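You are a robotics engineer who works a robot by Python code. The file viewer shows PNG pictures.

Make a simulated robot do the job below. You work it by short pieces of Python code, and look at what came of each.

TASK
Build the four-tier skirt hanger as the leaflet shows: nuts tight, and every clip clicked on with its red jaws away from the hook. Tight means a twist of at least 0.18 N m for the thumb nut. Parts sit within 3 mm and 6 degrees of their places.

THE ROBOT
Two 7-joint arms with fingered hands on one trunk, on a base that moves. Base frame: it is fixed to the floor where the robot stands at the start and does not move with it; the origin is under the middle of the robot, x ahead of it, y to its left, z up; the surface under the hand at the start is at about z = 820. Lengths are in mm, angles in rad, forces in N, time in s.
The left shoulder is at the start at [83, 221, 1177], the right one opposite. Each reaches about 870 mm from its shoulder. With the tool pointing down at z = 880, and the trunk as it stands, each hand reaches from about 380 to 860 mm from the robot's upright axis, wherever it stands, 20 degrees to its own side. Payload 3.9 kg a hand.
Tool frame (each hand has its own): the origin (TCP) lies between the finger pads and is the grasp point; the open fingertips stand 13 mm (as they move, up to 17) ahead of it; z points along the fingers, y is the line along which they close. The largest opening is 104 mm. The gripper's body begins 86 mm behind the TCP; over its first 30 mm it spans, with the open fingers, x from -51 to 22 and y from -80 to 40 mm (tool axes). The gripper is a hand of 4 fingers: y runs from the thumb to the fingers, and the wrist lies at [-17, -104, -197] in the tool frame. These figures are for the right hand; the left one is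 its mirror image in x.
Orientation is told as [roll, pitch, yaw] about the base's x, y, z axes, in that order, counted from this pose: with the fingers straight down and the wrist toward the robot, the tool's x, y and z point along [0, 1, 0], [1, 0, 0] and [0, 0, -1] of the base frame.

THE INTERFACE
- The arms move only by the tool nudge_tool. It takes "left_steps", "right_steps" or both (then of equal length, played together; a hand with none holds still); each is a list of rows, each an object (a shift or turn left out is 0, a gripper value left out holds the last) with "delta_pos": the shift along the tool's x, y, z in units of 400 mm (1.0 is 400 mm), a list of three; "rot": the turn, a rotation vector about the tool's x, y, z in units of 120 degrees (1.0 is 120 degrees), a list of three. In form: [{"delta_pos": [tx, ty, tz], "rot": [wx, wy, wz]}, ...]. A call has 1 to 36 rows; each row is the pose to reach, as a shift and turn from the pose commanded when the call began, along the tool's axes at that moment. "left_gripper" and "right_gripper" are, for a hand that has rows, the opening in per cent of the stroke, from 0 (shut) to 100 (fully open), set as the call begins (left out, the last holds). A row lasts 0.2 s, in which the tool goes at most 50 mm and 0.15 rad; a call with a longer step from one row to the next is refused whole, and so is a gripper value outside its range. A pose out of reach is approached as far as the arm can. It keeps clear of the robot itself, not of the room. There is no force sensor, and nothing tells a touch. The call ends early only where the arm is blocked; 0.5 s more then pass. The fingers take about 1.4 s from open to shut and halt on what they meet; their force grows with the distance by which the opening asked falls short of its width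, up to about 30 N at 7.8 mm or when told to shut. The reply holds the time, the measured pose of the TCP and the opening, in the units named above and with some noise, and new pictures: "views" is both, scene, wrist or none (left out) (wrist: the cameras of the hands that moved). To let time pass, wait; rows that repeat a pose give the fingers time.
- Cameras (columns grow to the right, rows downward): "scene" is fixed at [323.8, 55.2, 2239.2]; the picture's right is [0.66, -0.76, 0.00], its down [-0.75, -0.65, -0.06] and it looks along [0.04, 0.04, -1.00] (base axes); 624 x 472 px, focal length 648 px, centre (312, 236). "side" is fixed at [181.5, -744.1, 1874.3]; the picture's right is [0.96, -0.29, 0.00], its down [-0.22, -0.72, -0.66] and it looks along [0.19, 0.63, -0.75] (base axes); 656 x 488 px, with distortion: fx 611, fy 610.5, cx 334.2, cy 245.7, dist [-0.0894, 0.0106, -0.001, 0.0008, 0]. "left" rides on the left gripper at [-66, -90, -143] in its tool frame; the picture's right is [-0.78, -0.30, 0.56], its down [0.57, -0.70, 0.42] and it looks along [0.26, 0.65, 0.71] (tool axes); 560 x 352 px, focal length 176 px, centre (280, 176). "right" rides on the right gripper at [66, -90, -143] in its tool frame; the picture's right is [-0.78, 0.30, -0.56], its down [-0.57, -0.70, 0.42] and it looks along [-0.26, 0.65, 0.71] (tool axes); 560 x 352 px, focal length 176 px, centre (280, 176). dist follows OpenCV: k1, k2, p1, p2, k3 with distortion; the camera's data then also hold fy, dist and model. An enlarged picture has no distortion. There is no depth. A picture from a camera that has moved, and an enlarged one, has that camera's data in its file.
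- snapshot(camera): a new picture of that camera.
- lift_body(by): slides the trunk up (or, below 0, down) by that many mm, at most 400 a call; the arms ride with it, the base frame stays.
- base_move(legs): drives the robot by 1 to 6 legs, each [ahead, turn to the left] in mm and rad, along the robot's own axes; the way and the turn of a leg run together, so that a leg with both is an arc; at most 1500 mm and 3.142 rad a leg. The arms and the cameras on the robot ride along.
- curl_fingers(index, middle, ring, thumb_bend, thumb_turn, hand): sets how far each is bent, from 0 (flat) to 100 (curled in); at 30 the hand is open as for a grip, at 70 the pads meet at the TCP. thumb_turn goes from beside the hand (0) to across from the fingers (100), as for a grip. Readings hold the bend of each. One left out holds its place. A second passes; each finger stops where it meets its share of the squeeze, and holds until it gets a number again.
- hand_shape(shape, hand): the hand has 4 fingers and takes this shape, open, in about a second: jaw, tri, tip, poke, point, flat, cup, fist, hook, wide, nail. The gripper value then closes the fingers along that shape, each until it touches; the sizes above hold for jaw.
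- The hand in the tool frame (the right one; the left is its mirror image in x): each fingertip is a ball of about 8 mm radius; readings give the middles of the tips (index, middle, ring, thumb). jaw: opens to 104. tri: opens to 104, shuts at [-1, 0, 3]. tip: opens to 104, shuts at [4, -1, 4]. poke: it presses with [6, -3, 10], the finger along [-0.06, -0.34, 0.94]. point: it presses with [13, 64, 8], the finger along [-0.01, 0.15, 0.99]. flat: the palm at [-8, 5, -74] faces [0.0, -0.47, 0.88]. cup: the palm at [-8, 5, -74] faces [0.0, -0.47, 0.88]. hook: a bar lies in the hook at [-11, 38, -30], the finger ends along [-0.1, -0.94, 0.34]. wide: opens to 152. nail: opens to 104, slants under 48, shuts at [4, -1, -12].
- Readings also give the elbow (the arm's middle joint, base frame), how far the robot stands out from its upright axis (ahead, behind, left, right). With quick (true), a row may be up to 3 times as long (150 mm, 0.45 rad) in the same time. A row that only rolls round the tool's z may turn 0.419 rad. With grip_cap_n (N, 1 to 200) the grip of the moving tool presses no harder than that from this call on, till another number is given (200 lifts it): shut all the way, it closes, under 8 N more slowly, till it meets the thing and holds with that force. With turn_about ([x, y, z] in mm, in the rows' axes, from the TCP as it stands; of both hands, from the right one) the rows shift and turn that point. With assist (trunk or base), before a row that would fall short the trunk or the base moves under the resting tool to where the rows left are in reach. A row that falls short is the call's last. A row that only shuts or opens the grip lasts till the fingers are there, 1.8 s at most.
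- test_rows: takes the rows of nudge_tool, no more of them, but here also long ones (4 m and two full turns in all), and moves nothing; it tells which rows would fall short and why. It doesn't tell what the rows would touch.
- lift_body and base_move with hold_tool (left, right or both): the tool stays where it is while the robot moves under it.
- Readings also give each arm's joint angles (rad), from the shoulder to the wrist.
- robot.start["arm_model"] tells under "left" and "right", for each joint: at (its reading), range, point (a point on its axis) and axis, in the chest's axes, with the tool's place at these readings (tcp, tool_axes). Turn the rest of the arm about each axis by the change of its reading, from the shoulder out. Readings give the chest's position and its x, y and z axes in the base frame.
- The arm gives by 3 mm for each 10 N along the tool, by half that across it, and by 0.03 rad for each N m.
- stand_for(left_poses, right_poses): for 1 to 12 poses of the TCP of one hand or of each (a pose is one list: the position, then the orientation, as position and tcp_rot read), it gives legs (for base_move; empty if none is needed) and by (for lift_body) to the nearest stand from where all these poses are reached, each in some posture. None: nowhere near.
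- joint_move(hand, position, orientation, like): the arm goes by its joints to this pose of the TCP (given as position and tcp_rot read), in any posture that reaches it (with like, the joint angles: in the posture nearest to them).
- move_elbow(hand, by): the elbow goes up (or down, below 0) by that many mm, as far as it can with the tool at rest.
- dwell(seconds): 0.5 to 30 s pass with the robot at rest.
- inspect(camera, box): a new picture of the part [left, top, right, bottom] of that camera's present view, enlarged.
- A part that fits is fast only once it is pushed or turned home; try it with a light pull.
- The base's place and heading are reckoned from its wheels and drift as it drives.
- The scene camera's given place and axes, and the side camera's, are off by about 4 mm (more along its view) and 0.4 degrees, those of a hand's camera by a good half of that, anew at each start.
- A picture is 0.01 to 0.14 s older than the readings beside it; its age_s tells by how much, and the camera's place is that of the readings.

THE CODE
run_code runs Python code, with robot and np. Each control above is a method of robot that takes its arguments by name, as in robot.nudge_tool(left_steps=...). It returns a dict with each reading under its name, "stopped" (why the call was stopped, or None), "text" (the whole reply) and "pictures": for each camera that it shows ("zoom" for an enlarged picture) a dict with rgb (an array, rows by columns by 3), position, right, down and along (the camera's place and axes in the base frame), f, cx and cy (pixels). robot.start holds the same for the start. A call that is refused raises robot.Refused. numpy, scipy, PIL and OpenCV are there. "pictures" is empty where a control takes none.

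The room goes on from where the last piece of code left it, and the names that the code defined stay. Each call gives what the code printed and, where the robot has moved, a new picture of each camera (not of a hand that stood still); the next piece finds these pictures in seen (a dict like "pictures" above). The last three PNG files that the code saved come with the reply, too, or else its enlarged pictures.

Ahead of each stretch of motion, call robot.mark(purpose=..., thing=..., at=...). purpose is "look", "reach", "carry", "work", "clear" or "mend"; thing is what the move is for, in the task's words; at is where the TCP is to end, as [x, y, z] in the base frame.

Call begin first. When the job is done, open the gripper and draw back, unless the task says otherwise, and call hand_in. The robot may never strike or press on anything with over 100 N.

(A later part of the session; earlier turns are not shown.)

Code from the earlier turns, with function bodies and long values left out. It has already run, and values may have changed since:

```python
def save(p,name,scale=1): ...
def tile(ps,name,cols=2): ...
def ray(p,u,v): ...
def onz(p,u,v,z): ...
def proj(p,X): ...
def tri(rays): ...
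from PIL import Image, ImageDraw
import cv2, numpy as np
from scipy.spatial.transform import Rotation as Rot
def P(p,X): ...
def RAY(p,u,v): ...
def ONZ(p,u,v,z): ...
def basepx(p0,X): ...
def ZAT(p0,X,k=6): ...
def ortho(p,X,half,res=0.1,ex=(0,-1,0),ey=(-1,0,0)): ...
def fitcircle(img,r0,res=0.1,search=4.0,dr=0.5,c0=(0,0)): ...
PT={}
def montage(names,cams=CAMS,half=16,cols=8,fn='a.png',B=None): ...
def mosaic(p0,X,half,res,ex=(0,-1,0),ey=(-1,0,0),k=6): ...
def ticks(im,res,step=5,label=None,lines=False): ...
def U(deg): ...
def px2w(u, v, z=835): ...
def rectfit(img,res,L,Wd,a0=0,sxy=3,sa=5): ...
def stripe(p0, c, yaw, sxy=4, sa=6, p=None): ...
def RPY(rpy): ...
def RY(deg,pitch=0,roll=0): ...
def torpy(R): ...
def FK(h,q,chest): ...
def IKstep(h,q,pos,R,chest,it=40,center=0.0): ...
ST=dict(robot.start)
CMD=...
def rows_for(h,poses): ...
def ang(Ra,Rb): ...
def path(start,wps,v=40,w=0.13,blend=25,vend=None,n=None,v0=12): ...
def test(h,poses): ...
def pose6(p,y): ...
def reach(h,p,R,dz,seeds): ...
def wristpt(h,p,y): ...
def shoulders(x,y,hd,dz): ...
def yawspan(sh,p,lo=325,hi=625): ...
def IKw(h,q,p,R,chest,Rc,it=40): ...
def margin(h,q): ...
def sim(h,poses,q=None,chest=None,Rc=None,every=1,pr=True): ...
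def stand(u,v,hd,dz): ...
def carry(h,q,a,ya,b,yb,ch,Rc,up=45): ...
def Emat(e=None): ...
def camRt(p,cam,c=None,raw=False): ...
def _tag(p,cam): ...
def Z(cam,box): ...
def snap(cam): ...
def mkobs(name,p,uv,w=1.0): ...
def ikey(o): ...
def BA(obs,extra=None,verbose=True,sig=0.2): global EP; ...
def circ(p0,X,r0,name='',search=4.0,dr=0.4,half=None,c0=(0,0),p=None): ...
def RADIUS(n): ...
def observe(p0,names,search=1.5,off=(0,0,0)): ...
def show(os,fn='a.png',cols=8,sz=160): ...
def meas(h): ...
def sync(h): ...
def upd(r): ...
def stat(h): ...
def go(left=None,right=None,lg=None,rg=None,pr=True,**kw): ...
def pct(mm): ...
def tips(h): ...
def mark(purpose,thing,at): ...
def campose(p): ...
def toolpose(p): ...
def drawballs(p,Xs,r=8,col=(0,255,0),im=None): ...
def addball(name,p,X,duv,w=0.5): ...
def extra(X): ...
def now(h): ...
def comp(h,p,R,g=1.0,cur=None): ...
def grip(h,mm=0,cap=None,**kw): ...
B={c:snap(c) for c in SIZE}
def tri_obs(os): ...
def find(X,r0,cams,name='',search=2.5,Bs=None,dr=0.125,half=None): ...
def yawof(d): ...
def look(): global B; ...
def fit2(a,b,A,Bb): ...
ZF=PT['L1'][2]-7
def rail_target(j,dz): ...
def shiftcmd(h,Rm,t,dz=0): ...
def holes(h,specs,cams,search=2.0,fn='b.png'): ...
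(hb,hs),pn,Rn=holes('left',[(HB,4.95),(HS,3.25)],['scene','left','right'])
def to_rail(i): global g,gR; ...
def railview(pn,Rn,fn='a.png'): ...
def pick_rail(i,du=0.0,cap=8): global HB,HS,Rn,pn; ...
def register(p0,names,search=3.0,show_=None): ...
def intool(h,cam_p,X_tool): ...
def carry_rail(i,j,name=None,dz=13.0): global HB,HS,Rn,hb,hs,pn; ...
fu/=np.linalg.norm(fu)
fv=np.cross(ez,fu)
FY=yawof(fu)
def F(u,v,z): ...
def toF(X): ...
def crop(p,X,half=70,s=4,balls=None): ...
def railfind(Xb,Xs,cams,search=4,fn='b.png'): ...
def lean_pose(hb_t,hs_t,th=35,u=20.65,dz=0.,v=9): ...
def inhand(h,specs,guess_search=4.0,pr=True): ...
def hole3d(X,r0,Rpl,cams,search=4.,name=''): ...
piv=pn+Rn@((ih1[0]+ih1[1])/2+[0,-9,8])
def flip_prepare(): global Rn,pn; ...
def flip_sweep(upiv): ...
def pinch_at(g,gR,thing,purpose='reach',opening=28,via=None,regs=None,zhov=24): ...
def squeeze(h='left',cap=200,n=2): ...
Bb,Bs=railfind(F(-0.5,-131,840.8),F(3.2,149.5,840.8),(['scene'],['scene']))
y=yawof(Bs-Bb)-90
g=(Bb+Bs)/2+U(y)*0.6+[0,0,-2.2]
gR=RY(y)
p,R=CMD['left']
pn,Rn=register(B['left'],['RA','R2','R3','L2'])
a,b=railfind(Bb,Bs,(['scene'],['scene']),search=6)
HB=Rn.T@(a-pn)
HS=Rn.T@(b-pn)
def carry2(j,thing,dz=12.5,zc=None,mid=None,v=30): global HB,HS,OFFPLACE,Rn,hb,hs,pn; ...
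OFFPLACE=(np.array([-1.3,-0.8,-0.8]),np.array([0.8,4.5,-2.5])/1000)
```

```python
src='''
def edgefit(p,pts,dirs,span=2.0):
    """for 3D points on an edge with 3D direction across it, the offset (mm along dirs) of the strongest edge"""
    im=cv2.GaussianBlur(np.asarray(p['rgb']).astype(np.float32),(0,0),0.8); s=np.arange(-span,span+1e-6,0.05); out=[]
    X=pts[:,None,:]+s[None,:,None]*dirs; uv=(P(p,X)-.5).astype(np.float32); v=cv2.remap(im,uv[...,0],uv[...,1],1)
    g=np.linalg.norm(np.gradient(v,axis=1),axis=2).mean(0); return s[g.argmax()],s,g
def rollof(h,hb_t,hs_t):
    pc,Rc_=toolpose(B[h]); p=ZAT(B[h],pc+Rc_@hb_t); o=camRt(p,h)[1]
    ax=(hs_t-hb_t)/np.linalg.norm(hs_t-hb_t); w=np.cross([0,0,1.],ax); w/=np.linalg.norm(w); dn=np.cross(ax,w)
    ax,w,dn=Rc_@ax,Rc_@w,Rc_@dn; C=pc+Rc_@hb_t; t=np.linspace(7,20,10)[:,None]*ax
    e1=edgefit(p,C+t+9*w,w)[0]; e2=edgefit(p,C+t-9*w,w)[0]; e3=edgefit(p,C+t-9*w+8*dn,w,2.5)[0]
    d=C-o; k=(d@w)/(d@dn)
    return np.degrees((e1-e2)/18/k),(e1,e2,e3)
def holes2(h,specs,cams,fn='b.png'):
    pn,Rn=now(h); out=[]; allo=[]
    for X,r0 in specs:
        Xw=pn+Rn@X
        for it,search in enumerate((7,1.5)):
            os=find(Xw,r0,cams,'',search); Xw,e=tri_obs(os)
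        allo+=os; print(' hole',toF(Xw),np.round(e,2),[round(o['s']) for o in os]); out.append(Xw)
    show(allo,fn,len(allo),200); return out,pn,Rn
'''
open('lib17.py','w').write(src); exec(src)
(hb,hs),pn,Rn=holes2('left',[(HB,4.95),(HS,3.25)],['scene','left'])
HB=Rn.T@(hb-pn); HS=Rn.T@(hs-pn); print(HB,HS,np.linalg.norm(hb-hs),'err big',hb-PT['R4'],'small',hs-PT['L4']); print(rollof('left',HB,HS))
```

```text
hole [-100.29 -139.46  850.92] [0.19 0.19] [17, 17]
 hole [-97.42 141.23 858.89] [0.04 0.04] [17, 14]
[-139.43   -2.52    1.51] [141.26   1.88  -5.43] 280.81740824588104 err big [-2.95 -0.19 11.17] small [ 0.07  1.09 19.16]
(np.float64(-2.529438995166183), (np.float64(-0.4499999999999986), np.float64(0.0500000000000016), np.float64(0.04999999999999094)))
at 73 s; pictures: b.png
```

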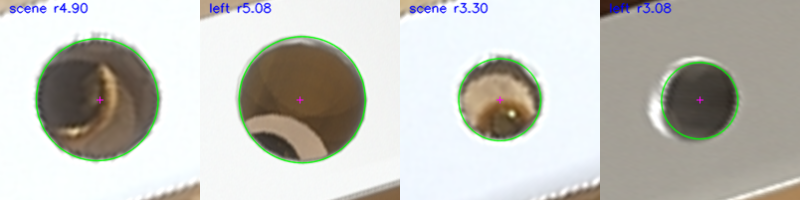

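```python
def align(j,dz,roll=0,n=3):
    global HB,HS,hb,hs,pn,Rn
    Rm,t=fit2(hb,hs,np.r_[PT['R%d'%j][:2],ZF+8+dz],np.r_[PT['L%d'%j][:2],ZF+8+dz])
    c=(PT['R%d'%j]+PT['L%d'%j])/2; c[2]=ZF+8+dz; Rr=Rot.from_rotvec(fv*np.radians(roll)).as_matrix()
    Rm,t=Rr@Rm,Rr@(t-c)+c
    tg=shiftcmd('left',Rm,t); go(left=path(CMD['left'],[tg],n=n))
    look(); (hb,hs),pn,Rn=holes2('left',[(HB,4.95),(HS,3.25)],['scene','left'])
    HB=Rn.T@(hb-pn); HS=Rn.T@(hs-pn); print(HB,HS,'err big',hb-PT['R%d'%j],'small',hs-PT['L%d'%j],'roll',rollof('left',HB,HS)[0])
align(4,9.5,-2,2)
```

```text
t=74.0 left [ 512.1 -112.   847.5] rpy [-1.78 -1.66 19.54] | meas-cmd [-0.93 -0.92 -0.27] mrad [-2.28  2.96 -2.85] | open 9.5
 hole [ -95.06 -139.92  852.87] [0.32 0.32] [16, 16]
 hole [-99.06 139.51 849.12] [0.34 0.34] [19, 14]
[-138.49   -2.03   -0.88] [140.95  -0.81  -5.85] err big [ 2.15  1.03 13.13] small [-0.94 -1.06  9.4 ] roll -4.259679277086979
at 74 s; pictures: scene, left, side, b.png
```

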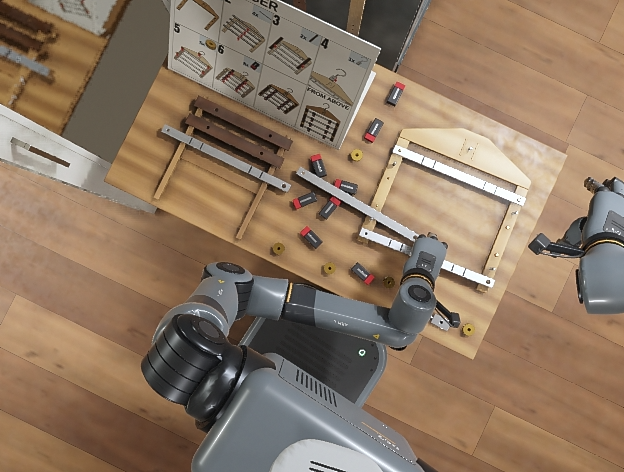

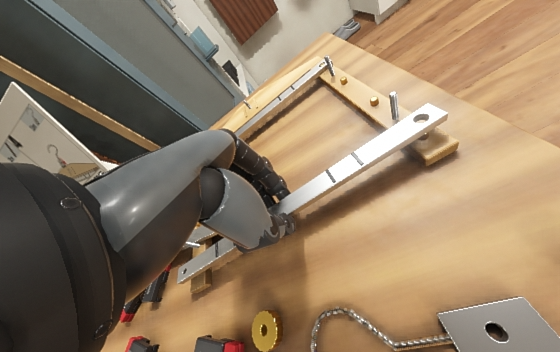

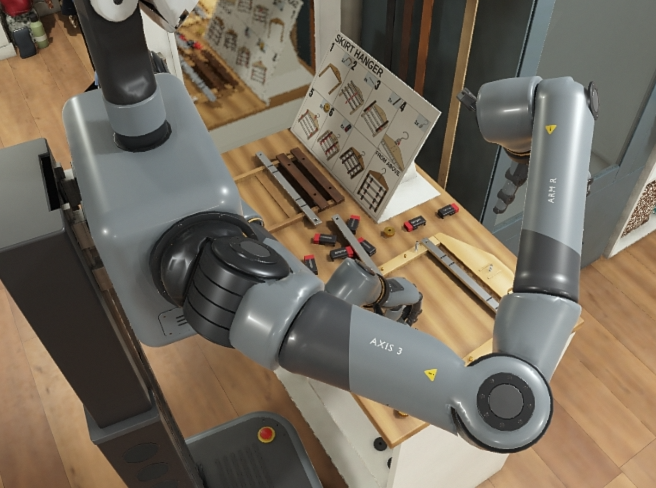

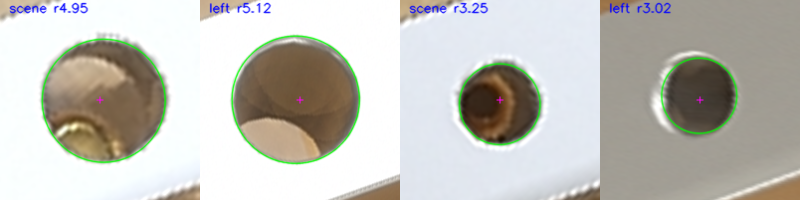

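```python
def align(j,dz,roll=0,n=3,gain=1.0):
    global HB,HS,hb,hs,pn,Rn
    tb,ts=np.r_[PT['R%d'%j][:2],ZF+8+dz],np.r_[PT['L%d'%j][:2],ZF+8+dz]
    Rm,t=fit2(hb,hs,tb,ts); c=(tb+ts)/2
    Rm=Rot.from_rotvec(fv*np.radians(roll)).as_matrix()@Rot.from_rotvec(Rot.from_matrix(Rm).as_rotvec()*gain).as_matrix(); t=c-Rm@(hb+hs)/2
    tg=shiftcmd('left',Rm,t); go(left=path(CMD['left'],[tg],n=n))
    look(); (hb,hs),pn,Rn=holes2('left',[(HB,4.95),(HS,3.25)],['scene','left','right'] if j<4 else ['scene','left'])
    HB=Rn.T@(hb-pn); HS=Rn.T@(hs-pn); print(HB,HS,'err big',toF(hb)-toF(PT['R%d'%j]),'small',toF(hs)-toF(PT['L%d'%j]),'roll',rollof('left',HB,HS)[0])
align(4,8.3,0,3,0.8)
```

```text
t=74.9 left [ 509.6 -112.1  845.7] rpy [-1.15 -1.78 19.02] | meas-cmd [-2.81 -1.04 -0.12] mrad [-1.4   1.32 -1.21] | open 9.5
 hole [ -96.75 -140.21  849.52] [0.16 0.16] [16, 17]
 hole [-98.35 139.4  849.45] [0.36 0.36] [19, 14]
[-138.85   -1.11   -0.79] [140.72   0.22  -6.1 ] err big [0.68 0.01 9.77] small [-0.51 -0.81  9.73] roll -4.709153733925948
at 75 s; pictures: scene, side, b.png
```

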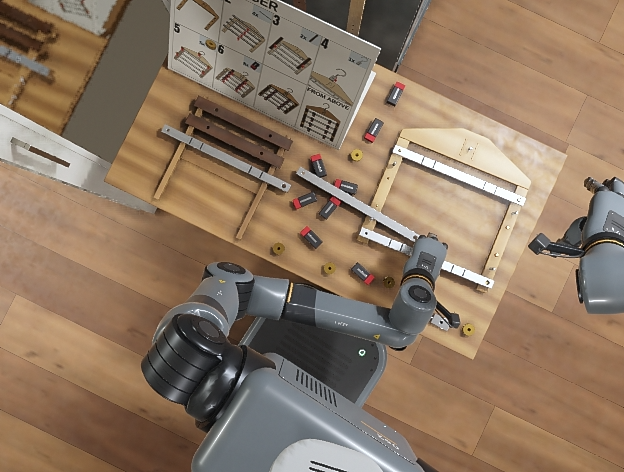

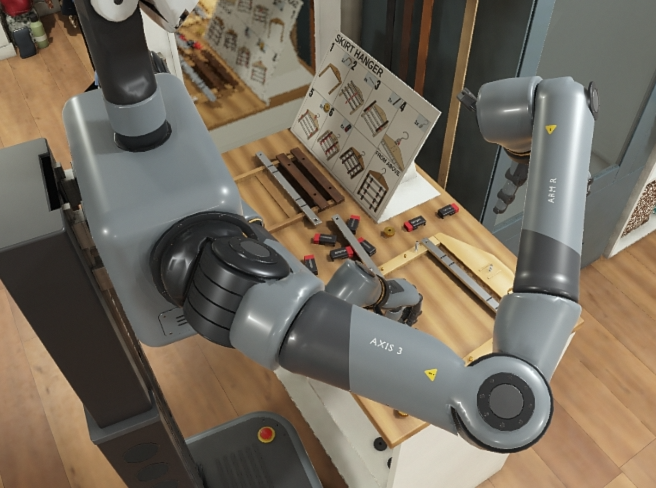

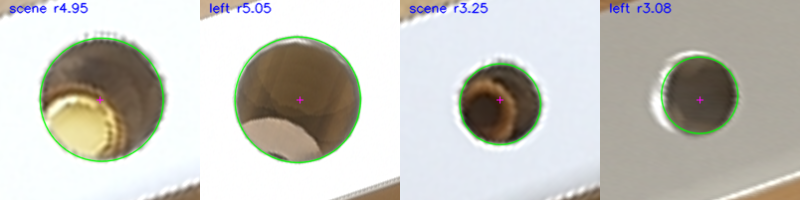

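```python
def insert(j,extra=0.3,gain=0.8):
    global HB,HS,hb,hs,pn,Rn
    zz=(hb[2]+hs[2])/2; tb,ts=np.r_[PT['R%d'%j][:2],zz],np.r_[PT['L%d'%j][:2],zz]
    Rm,t=fit2(hb,hs,tb,ts); c=(hb+hs)/2
    Rm=Rot.from_rotvec(Rot.from_matrix(Rm).as_rotvec()*gain).as_matrix(); t=c+gain*((tb+ts)/2-c)-Rm@c
    p,R=shiftcmd('left',Rm,t); D=zz-(ZF+8)+extra
    go(left=[(p+[0,0,-z],R) for z in(0.7,2.8,D*0.68,D)])
    look(); (hb,hs),pn,Rn=holes2('left',[(HB,4.95),(HS,3.25)],['scene','left'])
    HB=Rn.T@(hb-pn); HS=Rn.T@(hs-pn); print(HB,HS,'err big',toF(hb)-toF(PT['R%d'%j]),'small',toF(hs)-toF(PT['L%d'%j]))
    tile([ZAT(B['left'],hb),ZAT(B['left'],hs)],'a.png')
insert(4)
```

```text
t=76.0 left [ 511.2 -110.1  836.4] rpy [-1.15 -2.01 18.96] | meas-cmd [-1.05  0.69 -0.41] mrad [-0.27 -2.51  1.21] | open 9.5
 hole [ -97.08 -140.08  840.28] [0.39 0.39] [18, 17]
 hole [-97.48 140.01 840.68] [0.04 0.04] [19, 13]
[-140.07   -2.15   -0.41] [139.96  -0.07  -6.22] err big [0.35 0.14 0.53] small [ 0.35 -0.21  0.95]
at 76 s; pictures: scene, left, side, b.png, a.png
```

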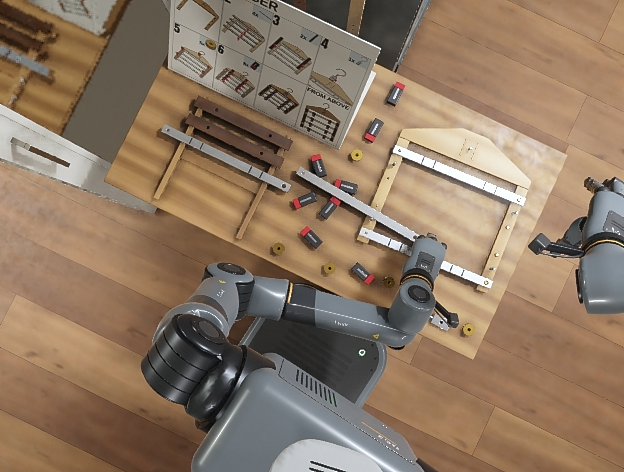

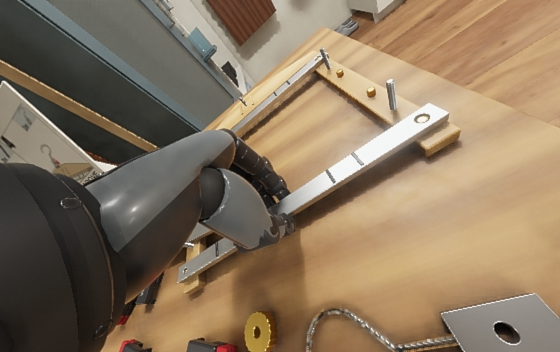

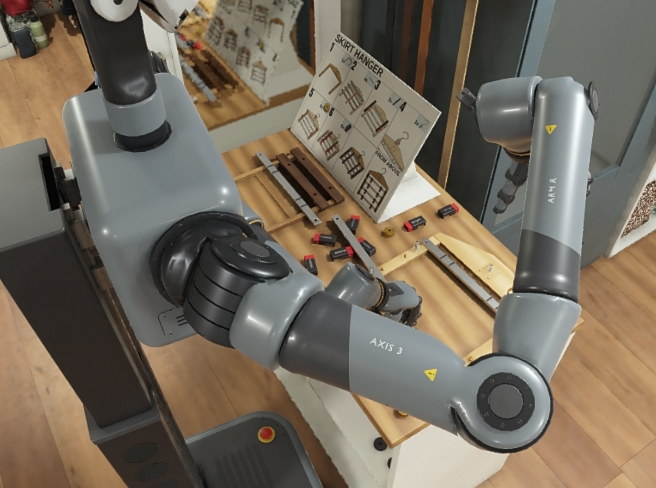

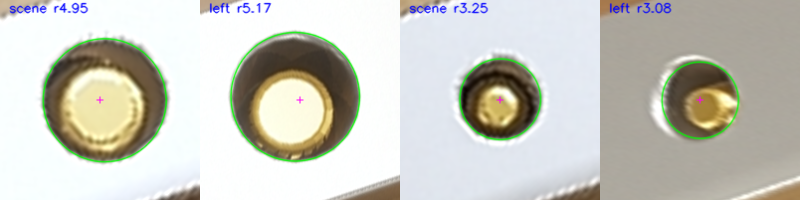

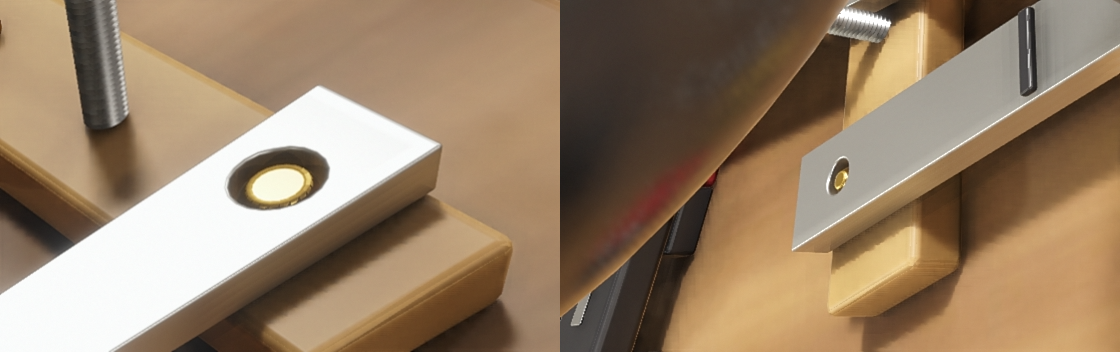

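```python
mark('clear','rail 3',CMD['left'][0]+[0,0,40])
grip('left',25)
Ab,As=F(-65.4,37,837),F(-29.6,315.3,845.1)
y=yawof(As-Ab)-90; g=(Ab+As)/2-U(y+90)*2.5+U(y)*0.5+[0,0,-1.0]; gR=RY(y,0,1.6)
c0=CMD['left']; off=pn-c0[0]
ps=path(c0,[(np.r_[c0[0][:2],890],RY(FY)),(np.r_[(g-off)[:2],890],gR),(g-off+[0,0,24],gR)],blend=14,vend=8,v0=8)
print(test('left',ps)['text'].split('\n')[0])
mark('mend','fallen rail 2',g); go(left=ps); print(ST['left_fingertips'])
look(); pn,Rn=register(B['left'],['L4','LB','L3','L2','N1']); print(pn-g)
Ab,As=railfind(Ab,As,(['scene','left','side'],['scene','left','side']))
new=observe(B['scene'],['H','RA','LA','RB','R2','R3'],1.5); print([(o['name'],o['Y']-PT[o['name']]) for o in new])
```

```text
t=77.4 left [ 510.3 -111.5  834.3] rpy [-1.03 -1.83 19.19] | meas-cmd [-1.95 -0.71 -2.51] mrad [0.64 0.97 5.28] | open 26.7
every row is in reach
t=80.3 left [503.1  68.8 865. ] rpy [ 1.55  0.17 11.23] | meas-cmd [-0.31 -0.55  1.35] mrad [-1.49  2.76  1.36] | open 26.1
[[-9.1, 19.8, 4.6], [11.0, 21.4, 4.1], [30.4, -6.8, -53.7], [-0.3, -21.5, 2.9]]
 reg [-0.44 -1.4   0.03] [0.61 0.21 0.06] res [0.33 0.14 0.21 0.09 4.31]
[ 1.13 -1.01 23.98]
  F [-64.99  37.57 837.8 ] [0.63 0.72 0.12] [19, 17, 13] scene at guess z [-65.35  37.03 837.  ]
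  F [-30.63 315.3  844.08] [1.06 2.31 3.21] [16, 14, 2] scene at guess z [-29.7  315.25 845.1 ]
  length 279.9242398373627
[('H', array([-0.02, -0.02,  0.  ])), ('RA', array([ 0.02, -0.02,  0.  ])), ('LA', array([-0.14,  0.14,  0.  ])), ('RB', array([-0.02,  0.06,  0.  ])), ('R2', array([-0.02,  0.06,  0.  ])), ('R3', array([-0.1 , -0.02,  0.  ]))]
at 80 s; pictures: scene, left, side, b.png
```

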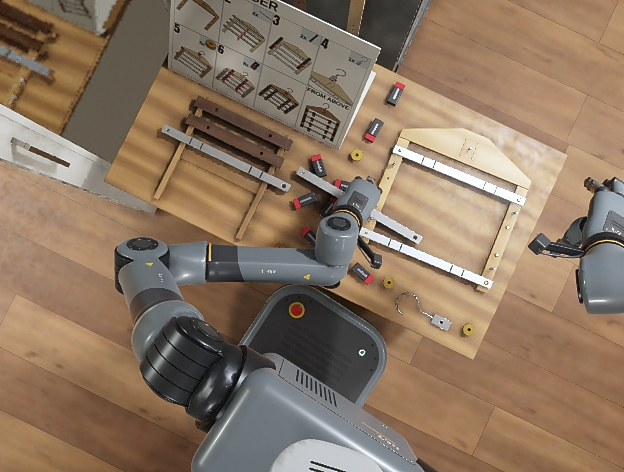

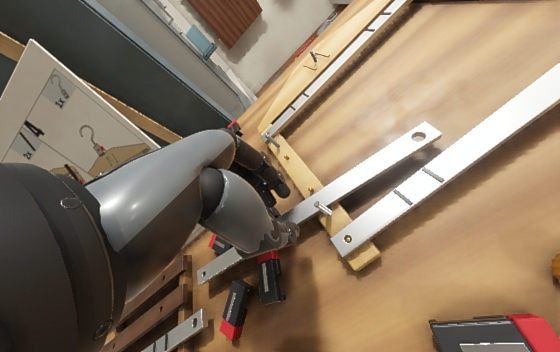

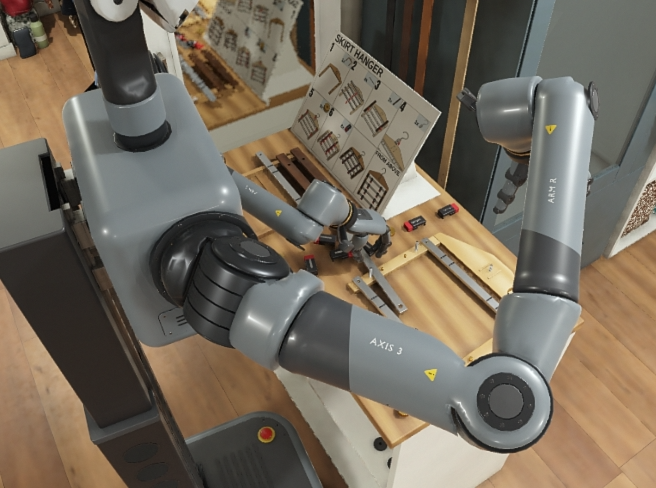

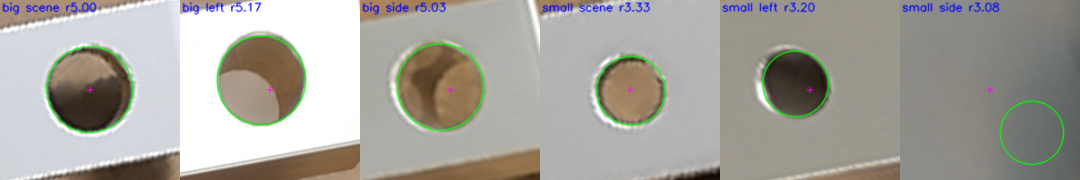

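```python
Ab,As=F(-65.4,37.1,837.6),F(-29.7,315.25,845.3); g[2]=840.7
tg=comp('left',g,gR,0.9,cur=(pn,Rn))
go(left=[(tg[0]+[0,0,13],tg[1]),(tg[0]+[0,0,4.5],tg[1]),tg])
look(); pn,Rn=register(B['left'],['L4','LB','L3','L2']); print(pn-g)
if abs((pn-g)[2])<1.3:
    squeeze(n=4)
    look(); pn,Rn=register(B['left'],['L4','LB','L3','L2']); print(pn-g)
    HB=Rn.T@(Ab-pn); HS=Rn.T@(As-pn)
    (hb,hs),_,_=holes2('left',[(HB,4.95),(HS,3.25)],['scene','left'])
    HB=Rn.T@(hb-pn); HS=Rn.T@(hs-pn); print(HB,HS,rollof('left',HB,HS)); railview(*toolpose(B['left']))
```

```text
t=81.5 left [501.7  71.7 839.5] rpy [ 1.72 -0.17 11.23] | meas-cmd [-0.55  1.41 -0.86] mrad [ 0.86 -0.25  1.86] | open 26.1
 reg [ 0.83 -0.42 -0.09] [-0.5   0.34 -0.33] res [0.31 0.15 0.22 0.11]
[-0.38  0.98 -0.9 ]
t=83.0 left [501.8  71.6 839.4] rpy [ 1.66 -0.17 11.23] | meas-cmd [-0.45  1.31 -0.96] mrad [-0.12 -0.44  1.85] | open 12.2
[[-7.5, 13.8, 3.0], [10.9, 12.6, 3.8], [30.3, -7.6, -59.7], [-0.8, -14.2, 2.4]]
 reg [ 0.78 -0.46 -0.02] [-0.85  0.18 -0.39] res [0.32 0.15 0.21 0.13]
[-0.34  0.8  -0.96]
 hole [-57.09  35.38 830.09] [0.18 0.18] [18, 7]
 hole [-36.98 316.3  842.68] [0.25 0.25] [18, 14]
[-139.42    8.03    5.53] [142.02  -7.7    1.26] (np.float64(-9.887061478538211), (np.float64(-1.7499999999999998), np.float64(0.2500000000000018), np.float64(0.9999999999999876)))
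at 83 s; pictures: scene, left, side, b.png, a.png
```

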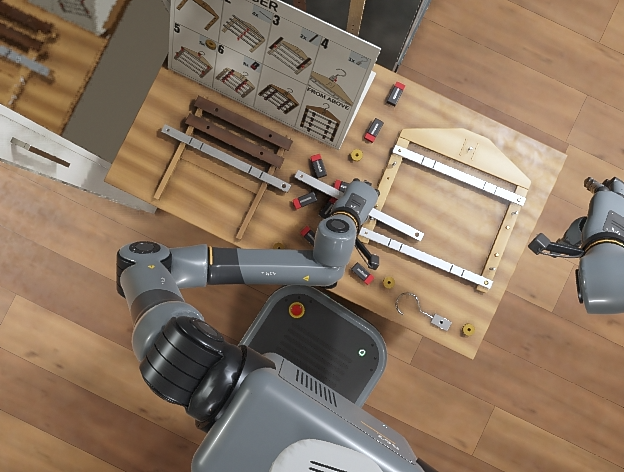

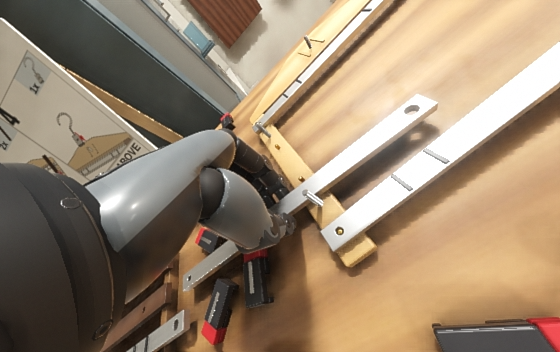

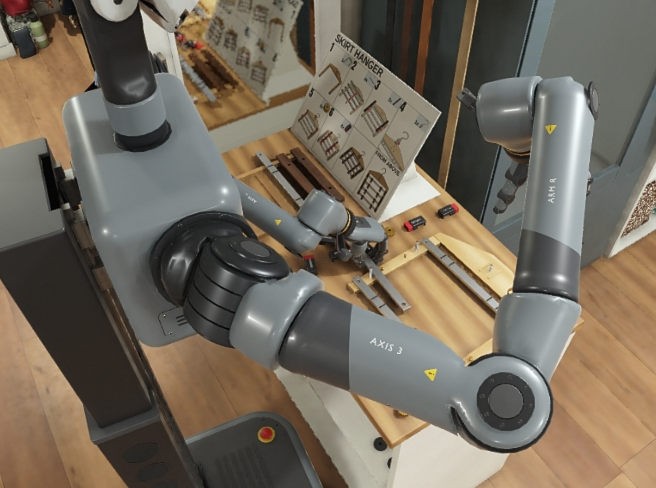

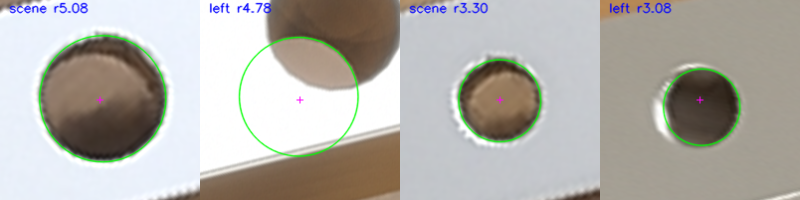

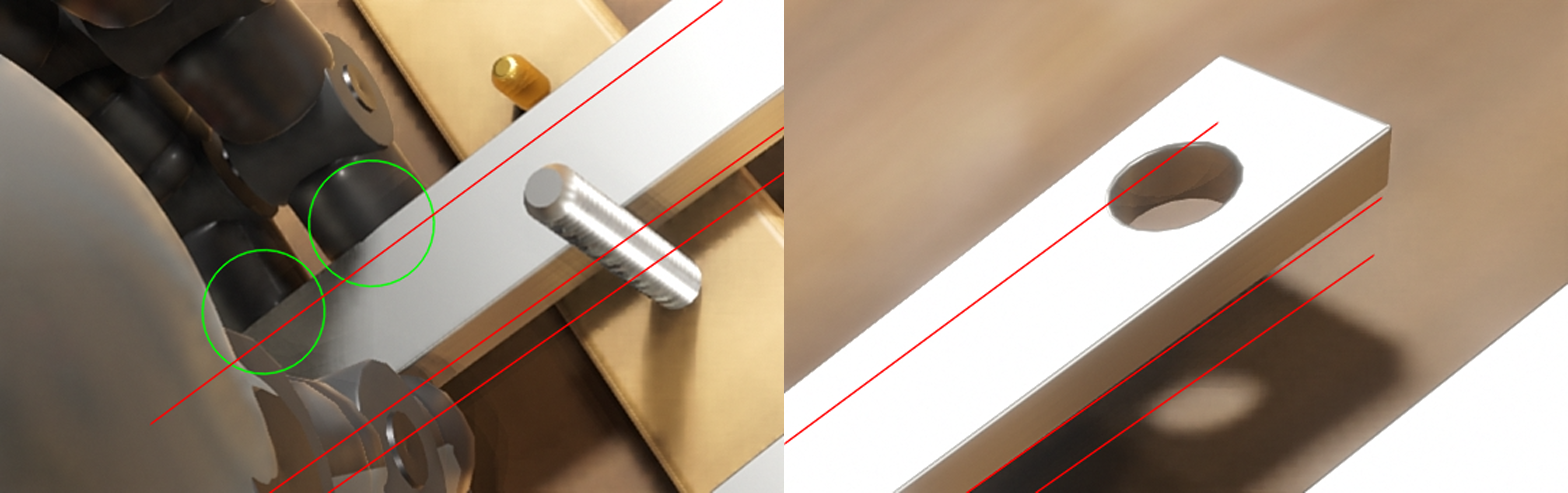

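```python
HB=Rn.T@(F(-58.5,36.3,839)-pn)
(hb,hs),_,_=holes2('left',[(HB,4.95),(HS,3.25)],['scene','left','side'][:2])
HB=Rn.T@(hb-pn); HS=Rn.T@(hs-pn); print(HB,HS,rollof('left',HB,HS)); railview(*toolpose(B['left']))
print(tri_obs(find(hb,4.95,['scene','side'],'',2)))
```

```text
hole [-58.3   36.55 839.63] [0.06 0.06] [18, 16]
 hole [-36.98 316.3  842.67] [0.26 0.26] [18, 14]
[-138.14    6.72   -3.98] [142.02  -7.7    1.27] (np.float64(-0.9508271755157668), (np.float64(0.40000000000000213), np.float64(0.6000000000000023), np.float64(0.7999999999999883)))
(array([534.74, -63.65, 840.79]), [0.05010280157740631, 0.05010280157744515])
at 83 s; pictures: b.png, a.png
```

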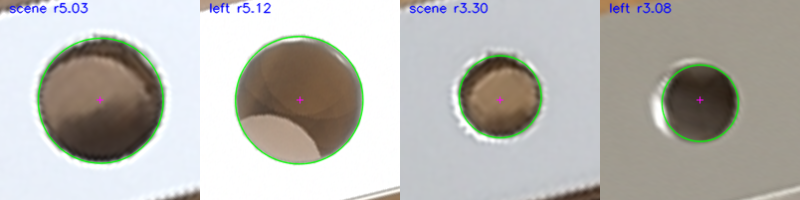

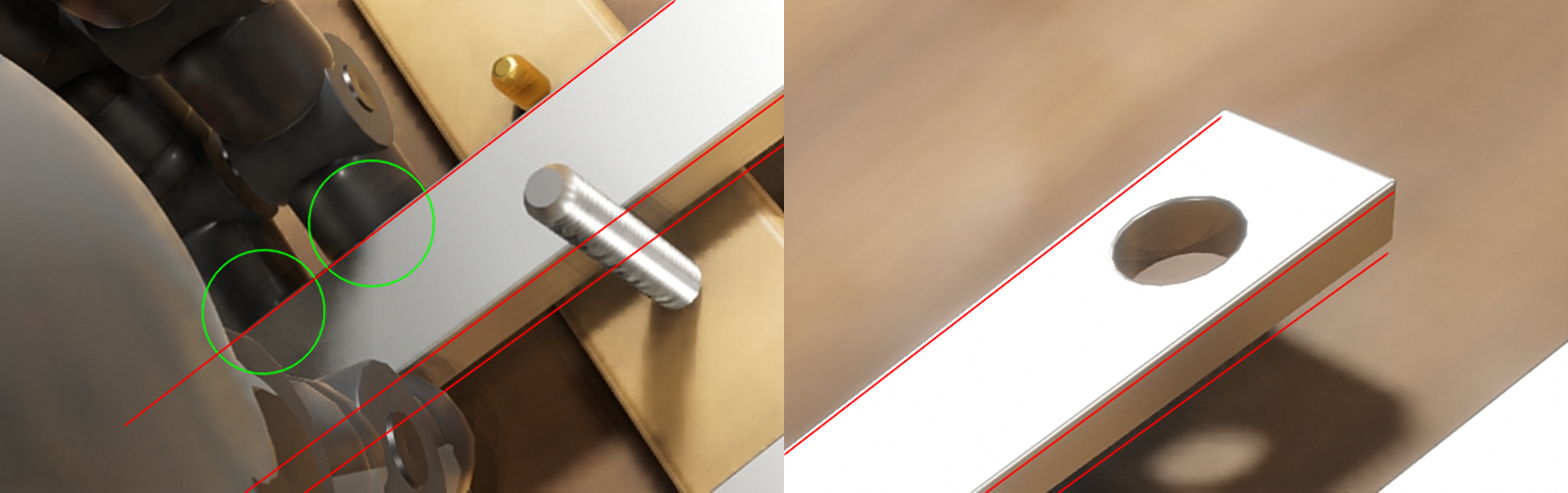

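```python
HB=np.array([-138.2,7.0,-4.8]); HS=np.array([142.0,-7.7,1.0])
c0=CMD['left']; off=pn-c0[0]; offR=Rn@c0[1].T
def lp(th,u,dz,v):
    p,R=lean_pose(HB,HS,th,u,dz,v); return p-np.array([-1.5,-0.6,0]),Rot.from_rotvec([0,-.003,.002]).as_matrix()@R
ps=path(c0,[(c0[0]+[0,0,20],c0[1]),lp(0,-12,23,165),lp(2,-8,22,90),lp(30,12,9,15),lp(37,17.5,4,9)],v=28,w=.1,blend=10,v0=5,vend=5)
print(len(ps),test('left',ps)['text'].split('\n')[0])
mark('mend','fallen rail 2',ps[-1][0]); go(left=ps); print(ST['left_fingertips'])
def lean_measure():
    global pn,Rn,HB,HS,piv
    look(); pn,Rn=now('left'); out=[]; allo=[]
    for X,r0 in((HB,4.95),(HS,3.2)):
        Y=pn+Rn@X
        for s in(7,1.5):
            os=hole3d(Y,r0,Rn,['scene','left'],s); Y,e=tri_obs(os)
        allo+=os; out.append(Y); print(toF(Y),np.round(e,2),[round(o['s']) for o in os])
    show(allo,'b.png',4,180); HB,HS=[Rn.T@(Y-pn) for Y in out]; ro=rollof('left',HB,HS)[0]
    th=-np.degrees(torpy(Rn)[1])+ro; piv=[Y+RY(FY,-th)@[0,-9,8] for Y in out]; print(HB,HS,'roll',ro,'theta',th,'pivots',toF(piv[0]),toF(piv[1])); return th
th=lean_measure()
```

```text
13 every row is in reach
t=86.6 left [620.  -66.1 846.5] rpy [  3.27 -36.84  14.84] | meas-cmd [-1.24 -0.28 -0.68] mrad [-2.53  3.01 -1.89] | open 11.6
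[[-7.5, 13.8, 3.0], [10.9, 12.6, 3.8], [29.7, -5.3, -63.7], [-0.8, -14.2, 2.4]]
[  20.98 -131.75  846.65] [0.43 0.43] [21, 19]
[ 21.01 148.45 849.2 ] [0.03 0.03] [12, 16]
[-138.7     6.38   -3.31] [141.2   -6.43   0.13] roll -2.140118393393536 theta 34.74172822008737 pivots [  18.14 -131.75  834.95] [ 18.17 148.45 837.49]
at 87 s; pictures: scene, left, side, b.png
```

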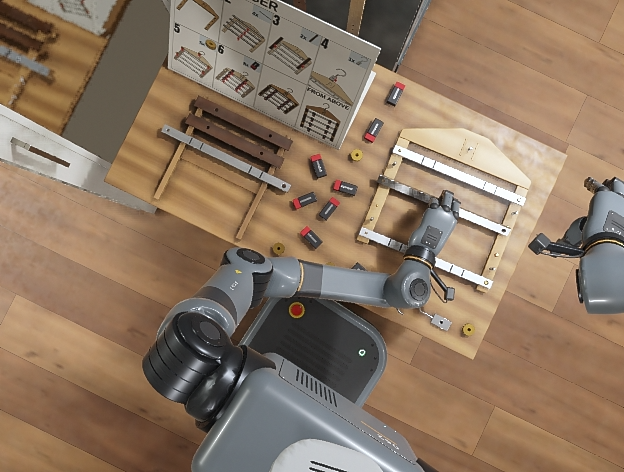

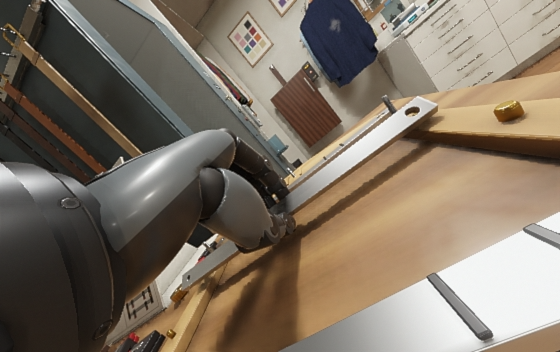

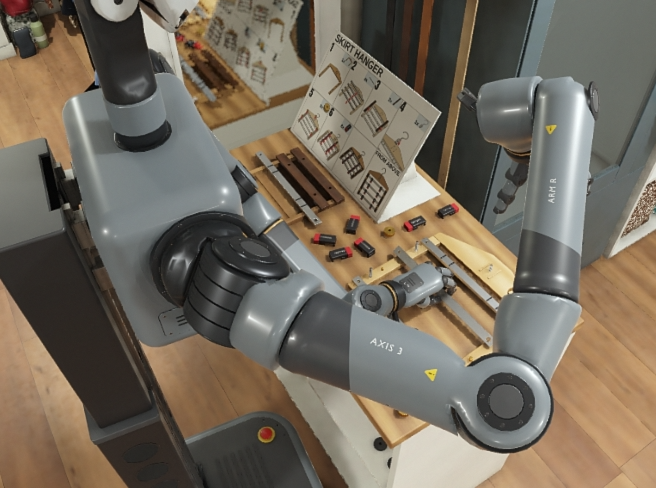

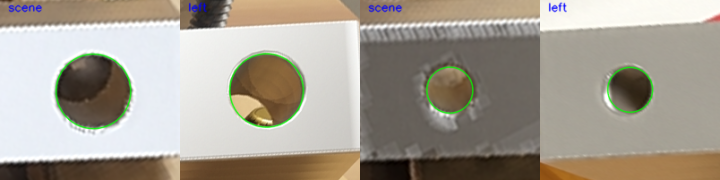

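```python
Rm,t=fit2(piv[0],piv[1],F(19.5,-131.3,ZF+.2),F(20.5,149,ZF+.2))
go(left=path(CMD['left'],[shiftcmd('left',Rm,t)],n=2))
p,R=CMD['left']; go(left=[(p+R[:,1]*1.5,R)]*3,lg=pct(23.5)); print(ST['left_fingertips'])
look(); tile([ZAT(B['left'],pn+Rn@HB),ZAT(B['left'],pn+Rn@HS),ZAT(B['side'],pn),ZAT(B['left'],pn)],'a.png')
```

```text
t=87.5 left [622.4 -65.9 844. ] rpy [  2.81 -37.18  15.07] | meas-cmd [-0.4  -1.22  0.07] mrad [ 1.47 -1.59  0.76] | open 11.6
t=88.5 left [622.1 -64.7 844.1] rpy [  2.81 -37.18  15.07] | meas-cmd [-1.85 -0.33 -0.74] mrad [ 1.47 -1.59  0.76] | open 22.8
[[-9.2, 19.2, 4.1], [11.2, 18.8, 4.0], [29.7, -5.3, -63.7], [0.1, -19.7, 2.4]]
at 88 s; pictures: scene, left, side, a.png
```

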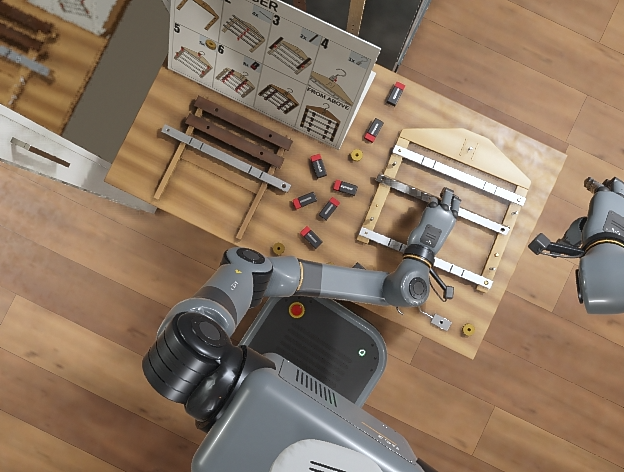

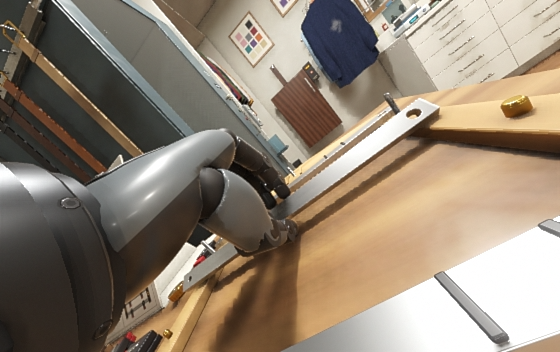

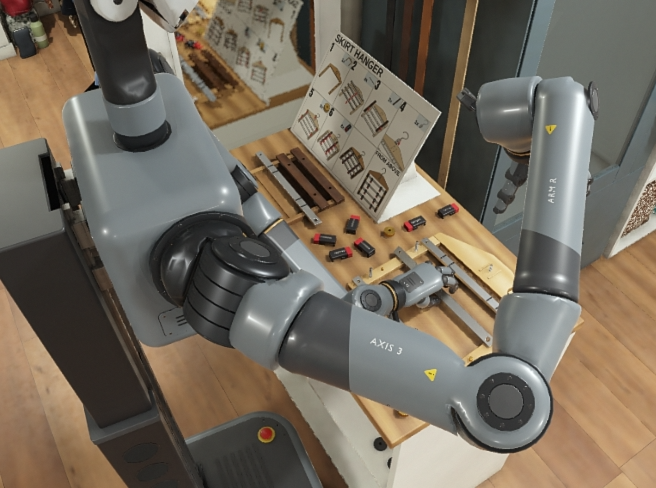

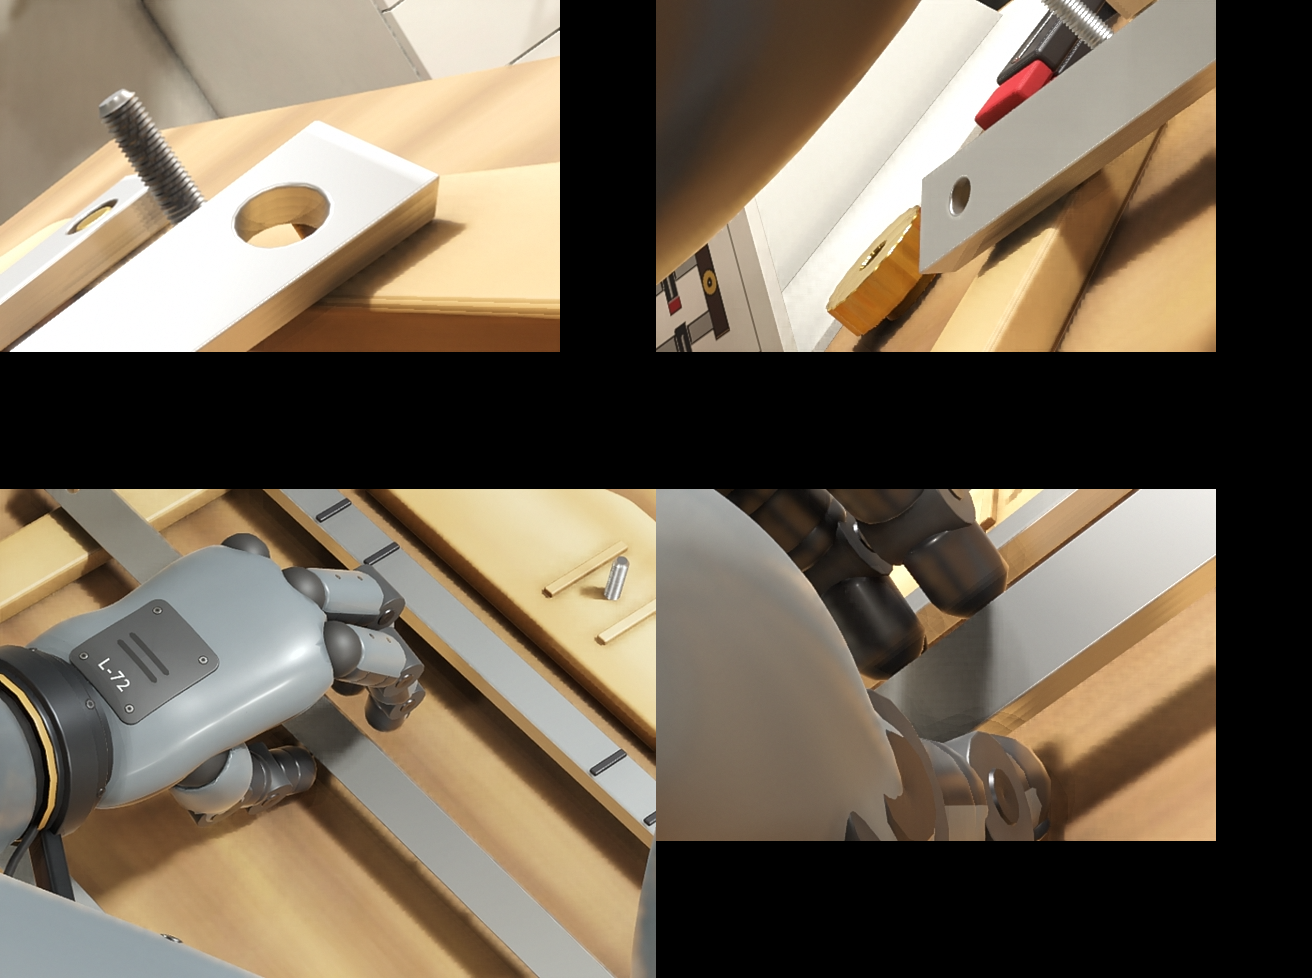

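```python
flip_prepare()
look(); pn,Rn=register(B['left'],['R3','RA','R2'][:2]); print(toF(pn),[toF(x) for x in pn+np.array(ST['left_fingertips'])@Rn.T])
Rl=RY(FY,-35); pv=[]
ob=hole3d(F(22,-131,844),4.95,Rl,['scene','left'],4,'big'); os_=hole3d(F(23,149.5,844),3.2,Rl,['scene','left'],4,'small'); show(ob+os_,'b.png',4,180)
for os in(ob,os_):
    Y,e=tri_obs(os); print(toF(Y),np.round(e,2),'piv',toF(Y+Rl@[0,-9,8])); pv.append(toF(Y+Rl@[0,-9,8]))
new=observe(B['scene'],['H','RA','LA','LB','RB','R3','L3'],1.5); print([(o['name'],o['Y']-PT[o['name']]) for o in new])
```

```text
t=90.0 left [613.6 -67.7 869.6] rpy [-0.17 -7.91 18.39] | meas-cmd [-1.15 -0.18 -0.42] mrad [-3.33  0.6  -2.  ] | open 24.1
t=91.1 left [611.6 -67.8 857.9] rpy [ 0.06  0.11 18.28] | meas-cmd [-3.15 -0.28 -0.12] mrad [ 0.32  2.21 -3.58] | open 47.1
[[-9.6, 31.9, 4.2], [11.7, 31.9, 2.7], [30.3, -6.8, -53.9], [-0.2, -32.1, 2.6]]
 reg [-1.13 -0.52 -1.16] [-1.2   0.84 -0.56] res [0.13 0.14]
[ 13.38   7.69 858.04] [array([ 45.24,  -1.99, 853.77]), array([ 45.31,  19.31, 855.32]), array([  6.73,  37.9 , 912.01]), array([-18.73,   7.6 , 855.47])]
[  21.53 -128.66  848.26] [0.32 0.32] piv [  18.75 -128.66  836.55]
[ 24.26 150.38 845.32] [0.75 0.75] piv [ 21.48 150.38 833.61]
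[('H', array([-0.02, -0.02,  0.  ])), ('RA', array([ 0.02, -0.02,  0.  ])), ('LA', array([-0.14,  0.14,  0.  ])), ('LB', array([0.06, 0.1 , 0.  ])), ('RB', array([-0.02,  0.06,  0.  ])), ('R3', array([-0.14, -0.02,  0.  ])), ('L3', array([ 0.06, -0.18,  0.  ]))]
at 91 s; pictures: scene, left, side, b.png
```

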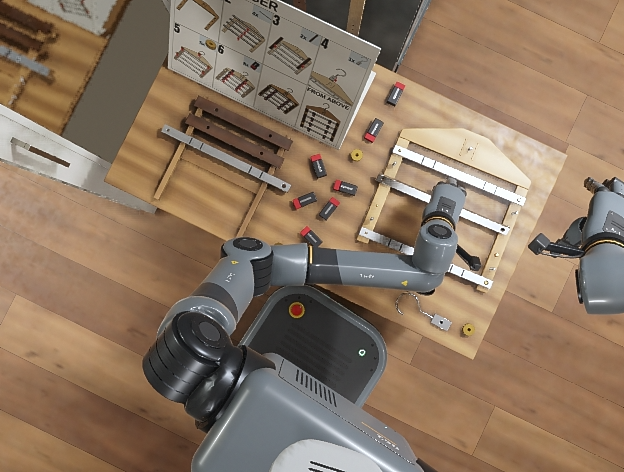

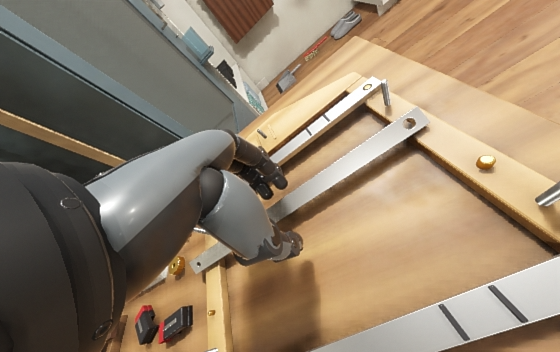

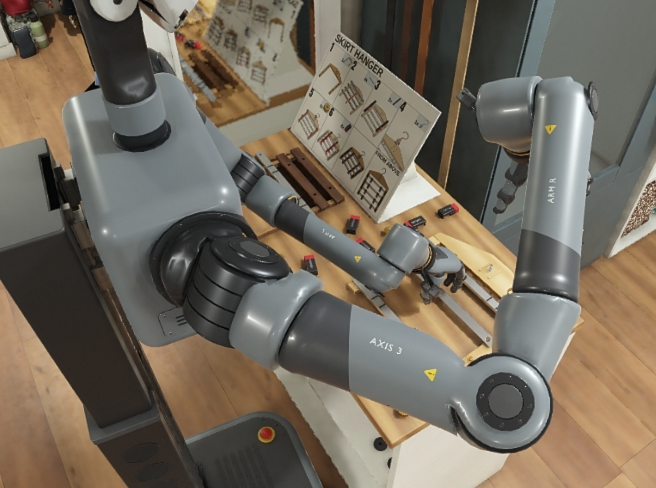

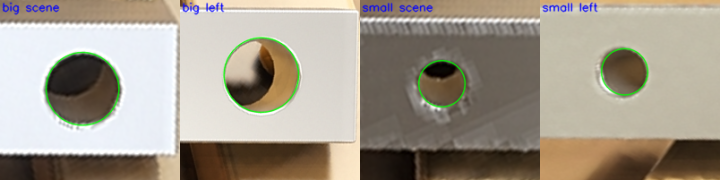

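```python
src='''
REG={}
_camRt0=globals().get('_camRt0') or camRt
def camRt(p,cam,c=None,raw=False):
    R,t=_camRt0(p,cam,c,raw)
    if not raw and cam in REG and np.allclose(REG[cam][0],p['position'],atol=1e-6) and np.allclose(REG[cam][4],p['along'],atol=1e-9):
        _,Rm,p2,dx,_=REG[cam]; R,t=Rm@R,p2+dx+Rm@(t-p2)
    return R,t
_register0=globals().get('_register0') or register
def register(p0,names,search=3.0,show_=None):
    h=p0['cam']; REG.pop(h,None); p2,R2=_toolpose0(p0)
    p,R=_register0(p0,names,search,show_); REG[h]=(np.array(p0['position']),R@R2.T,p2,p-p2,np.array(p0['along'])); return p,R
_toolpose0=globals().get('_toolpose0') or toolpose
def toolpose(p):
    h=p['cam']; q,R=_toolpose0(p)
    if h in REG and np.allclose(REG[h][0],p['position'],atol=1e-6) and np.allclose(REG[h][4],p['along'],atol=1e-9): return q+REG[h][3],REG[h][1]@R
    return q,R
def now(h):
    s=snap(h); p2,R2=toolpose(s)
    if h in REG and np.allclose(REG[h][0],s['position'],atol=1e-6) and np.allclose(REG[h][4],s['along'],atol=1e-9): return p2,R2
    p1,R1=meas(h); return (p1+p2)/2,Rot.from_matrix([R1,R2]).mean().as_matrix()
'''
open('lib18.py','w').write(src); exec(src)
pn=pn+[0,0,-0.8]
mark('mend','fallen rail 2, turn it ribs up',F(-21,8,ZF+32))
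flip_sweep(20.3)
look(); im=mosaic(B['scene'],F(0,0,841),(170,125),0.33,-fv,-fu); Image.fromarray(ticks(im,0.33,10)).save('a.png')
```

```text
t=94.2 left [579.4 -78.8 866. ] rpy [ 0.06  0.11 18.28] | meas-cmd [-2.65 -0.35  0.96] mrad [ 0.32  2.21 -3.58] | open 47.3
at 94 s; pictures: scene, left, side, a.png
```

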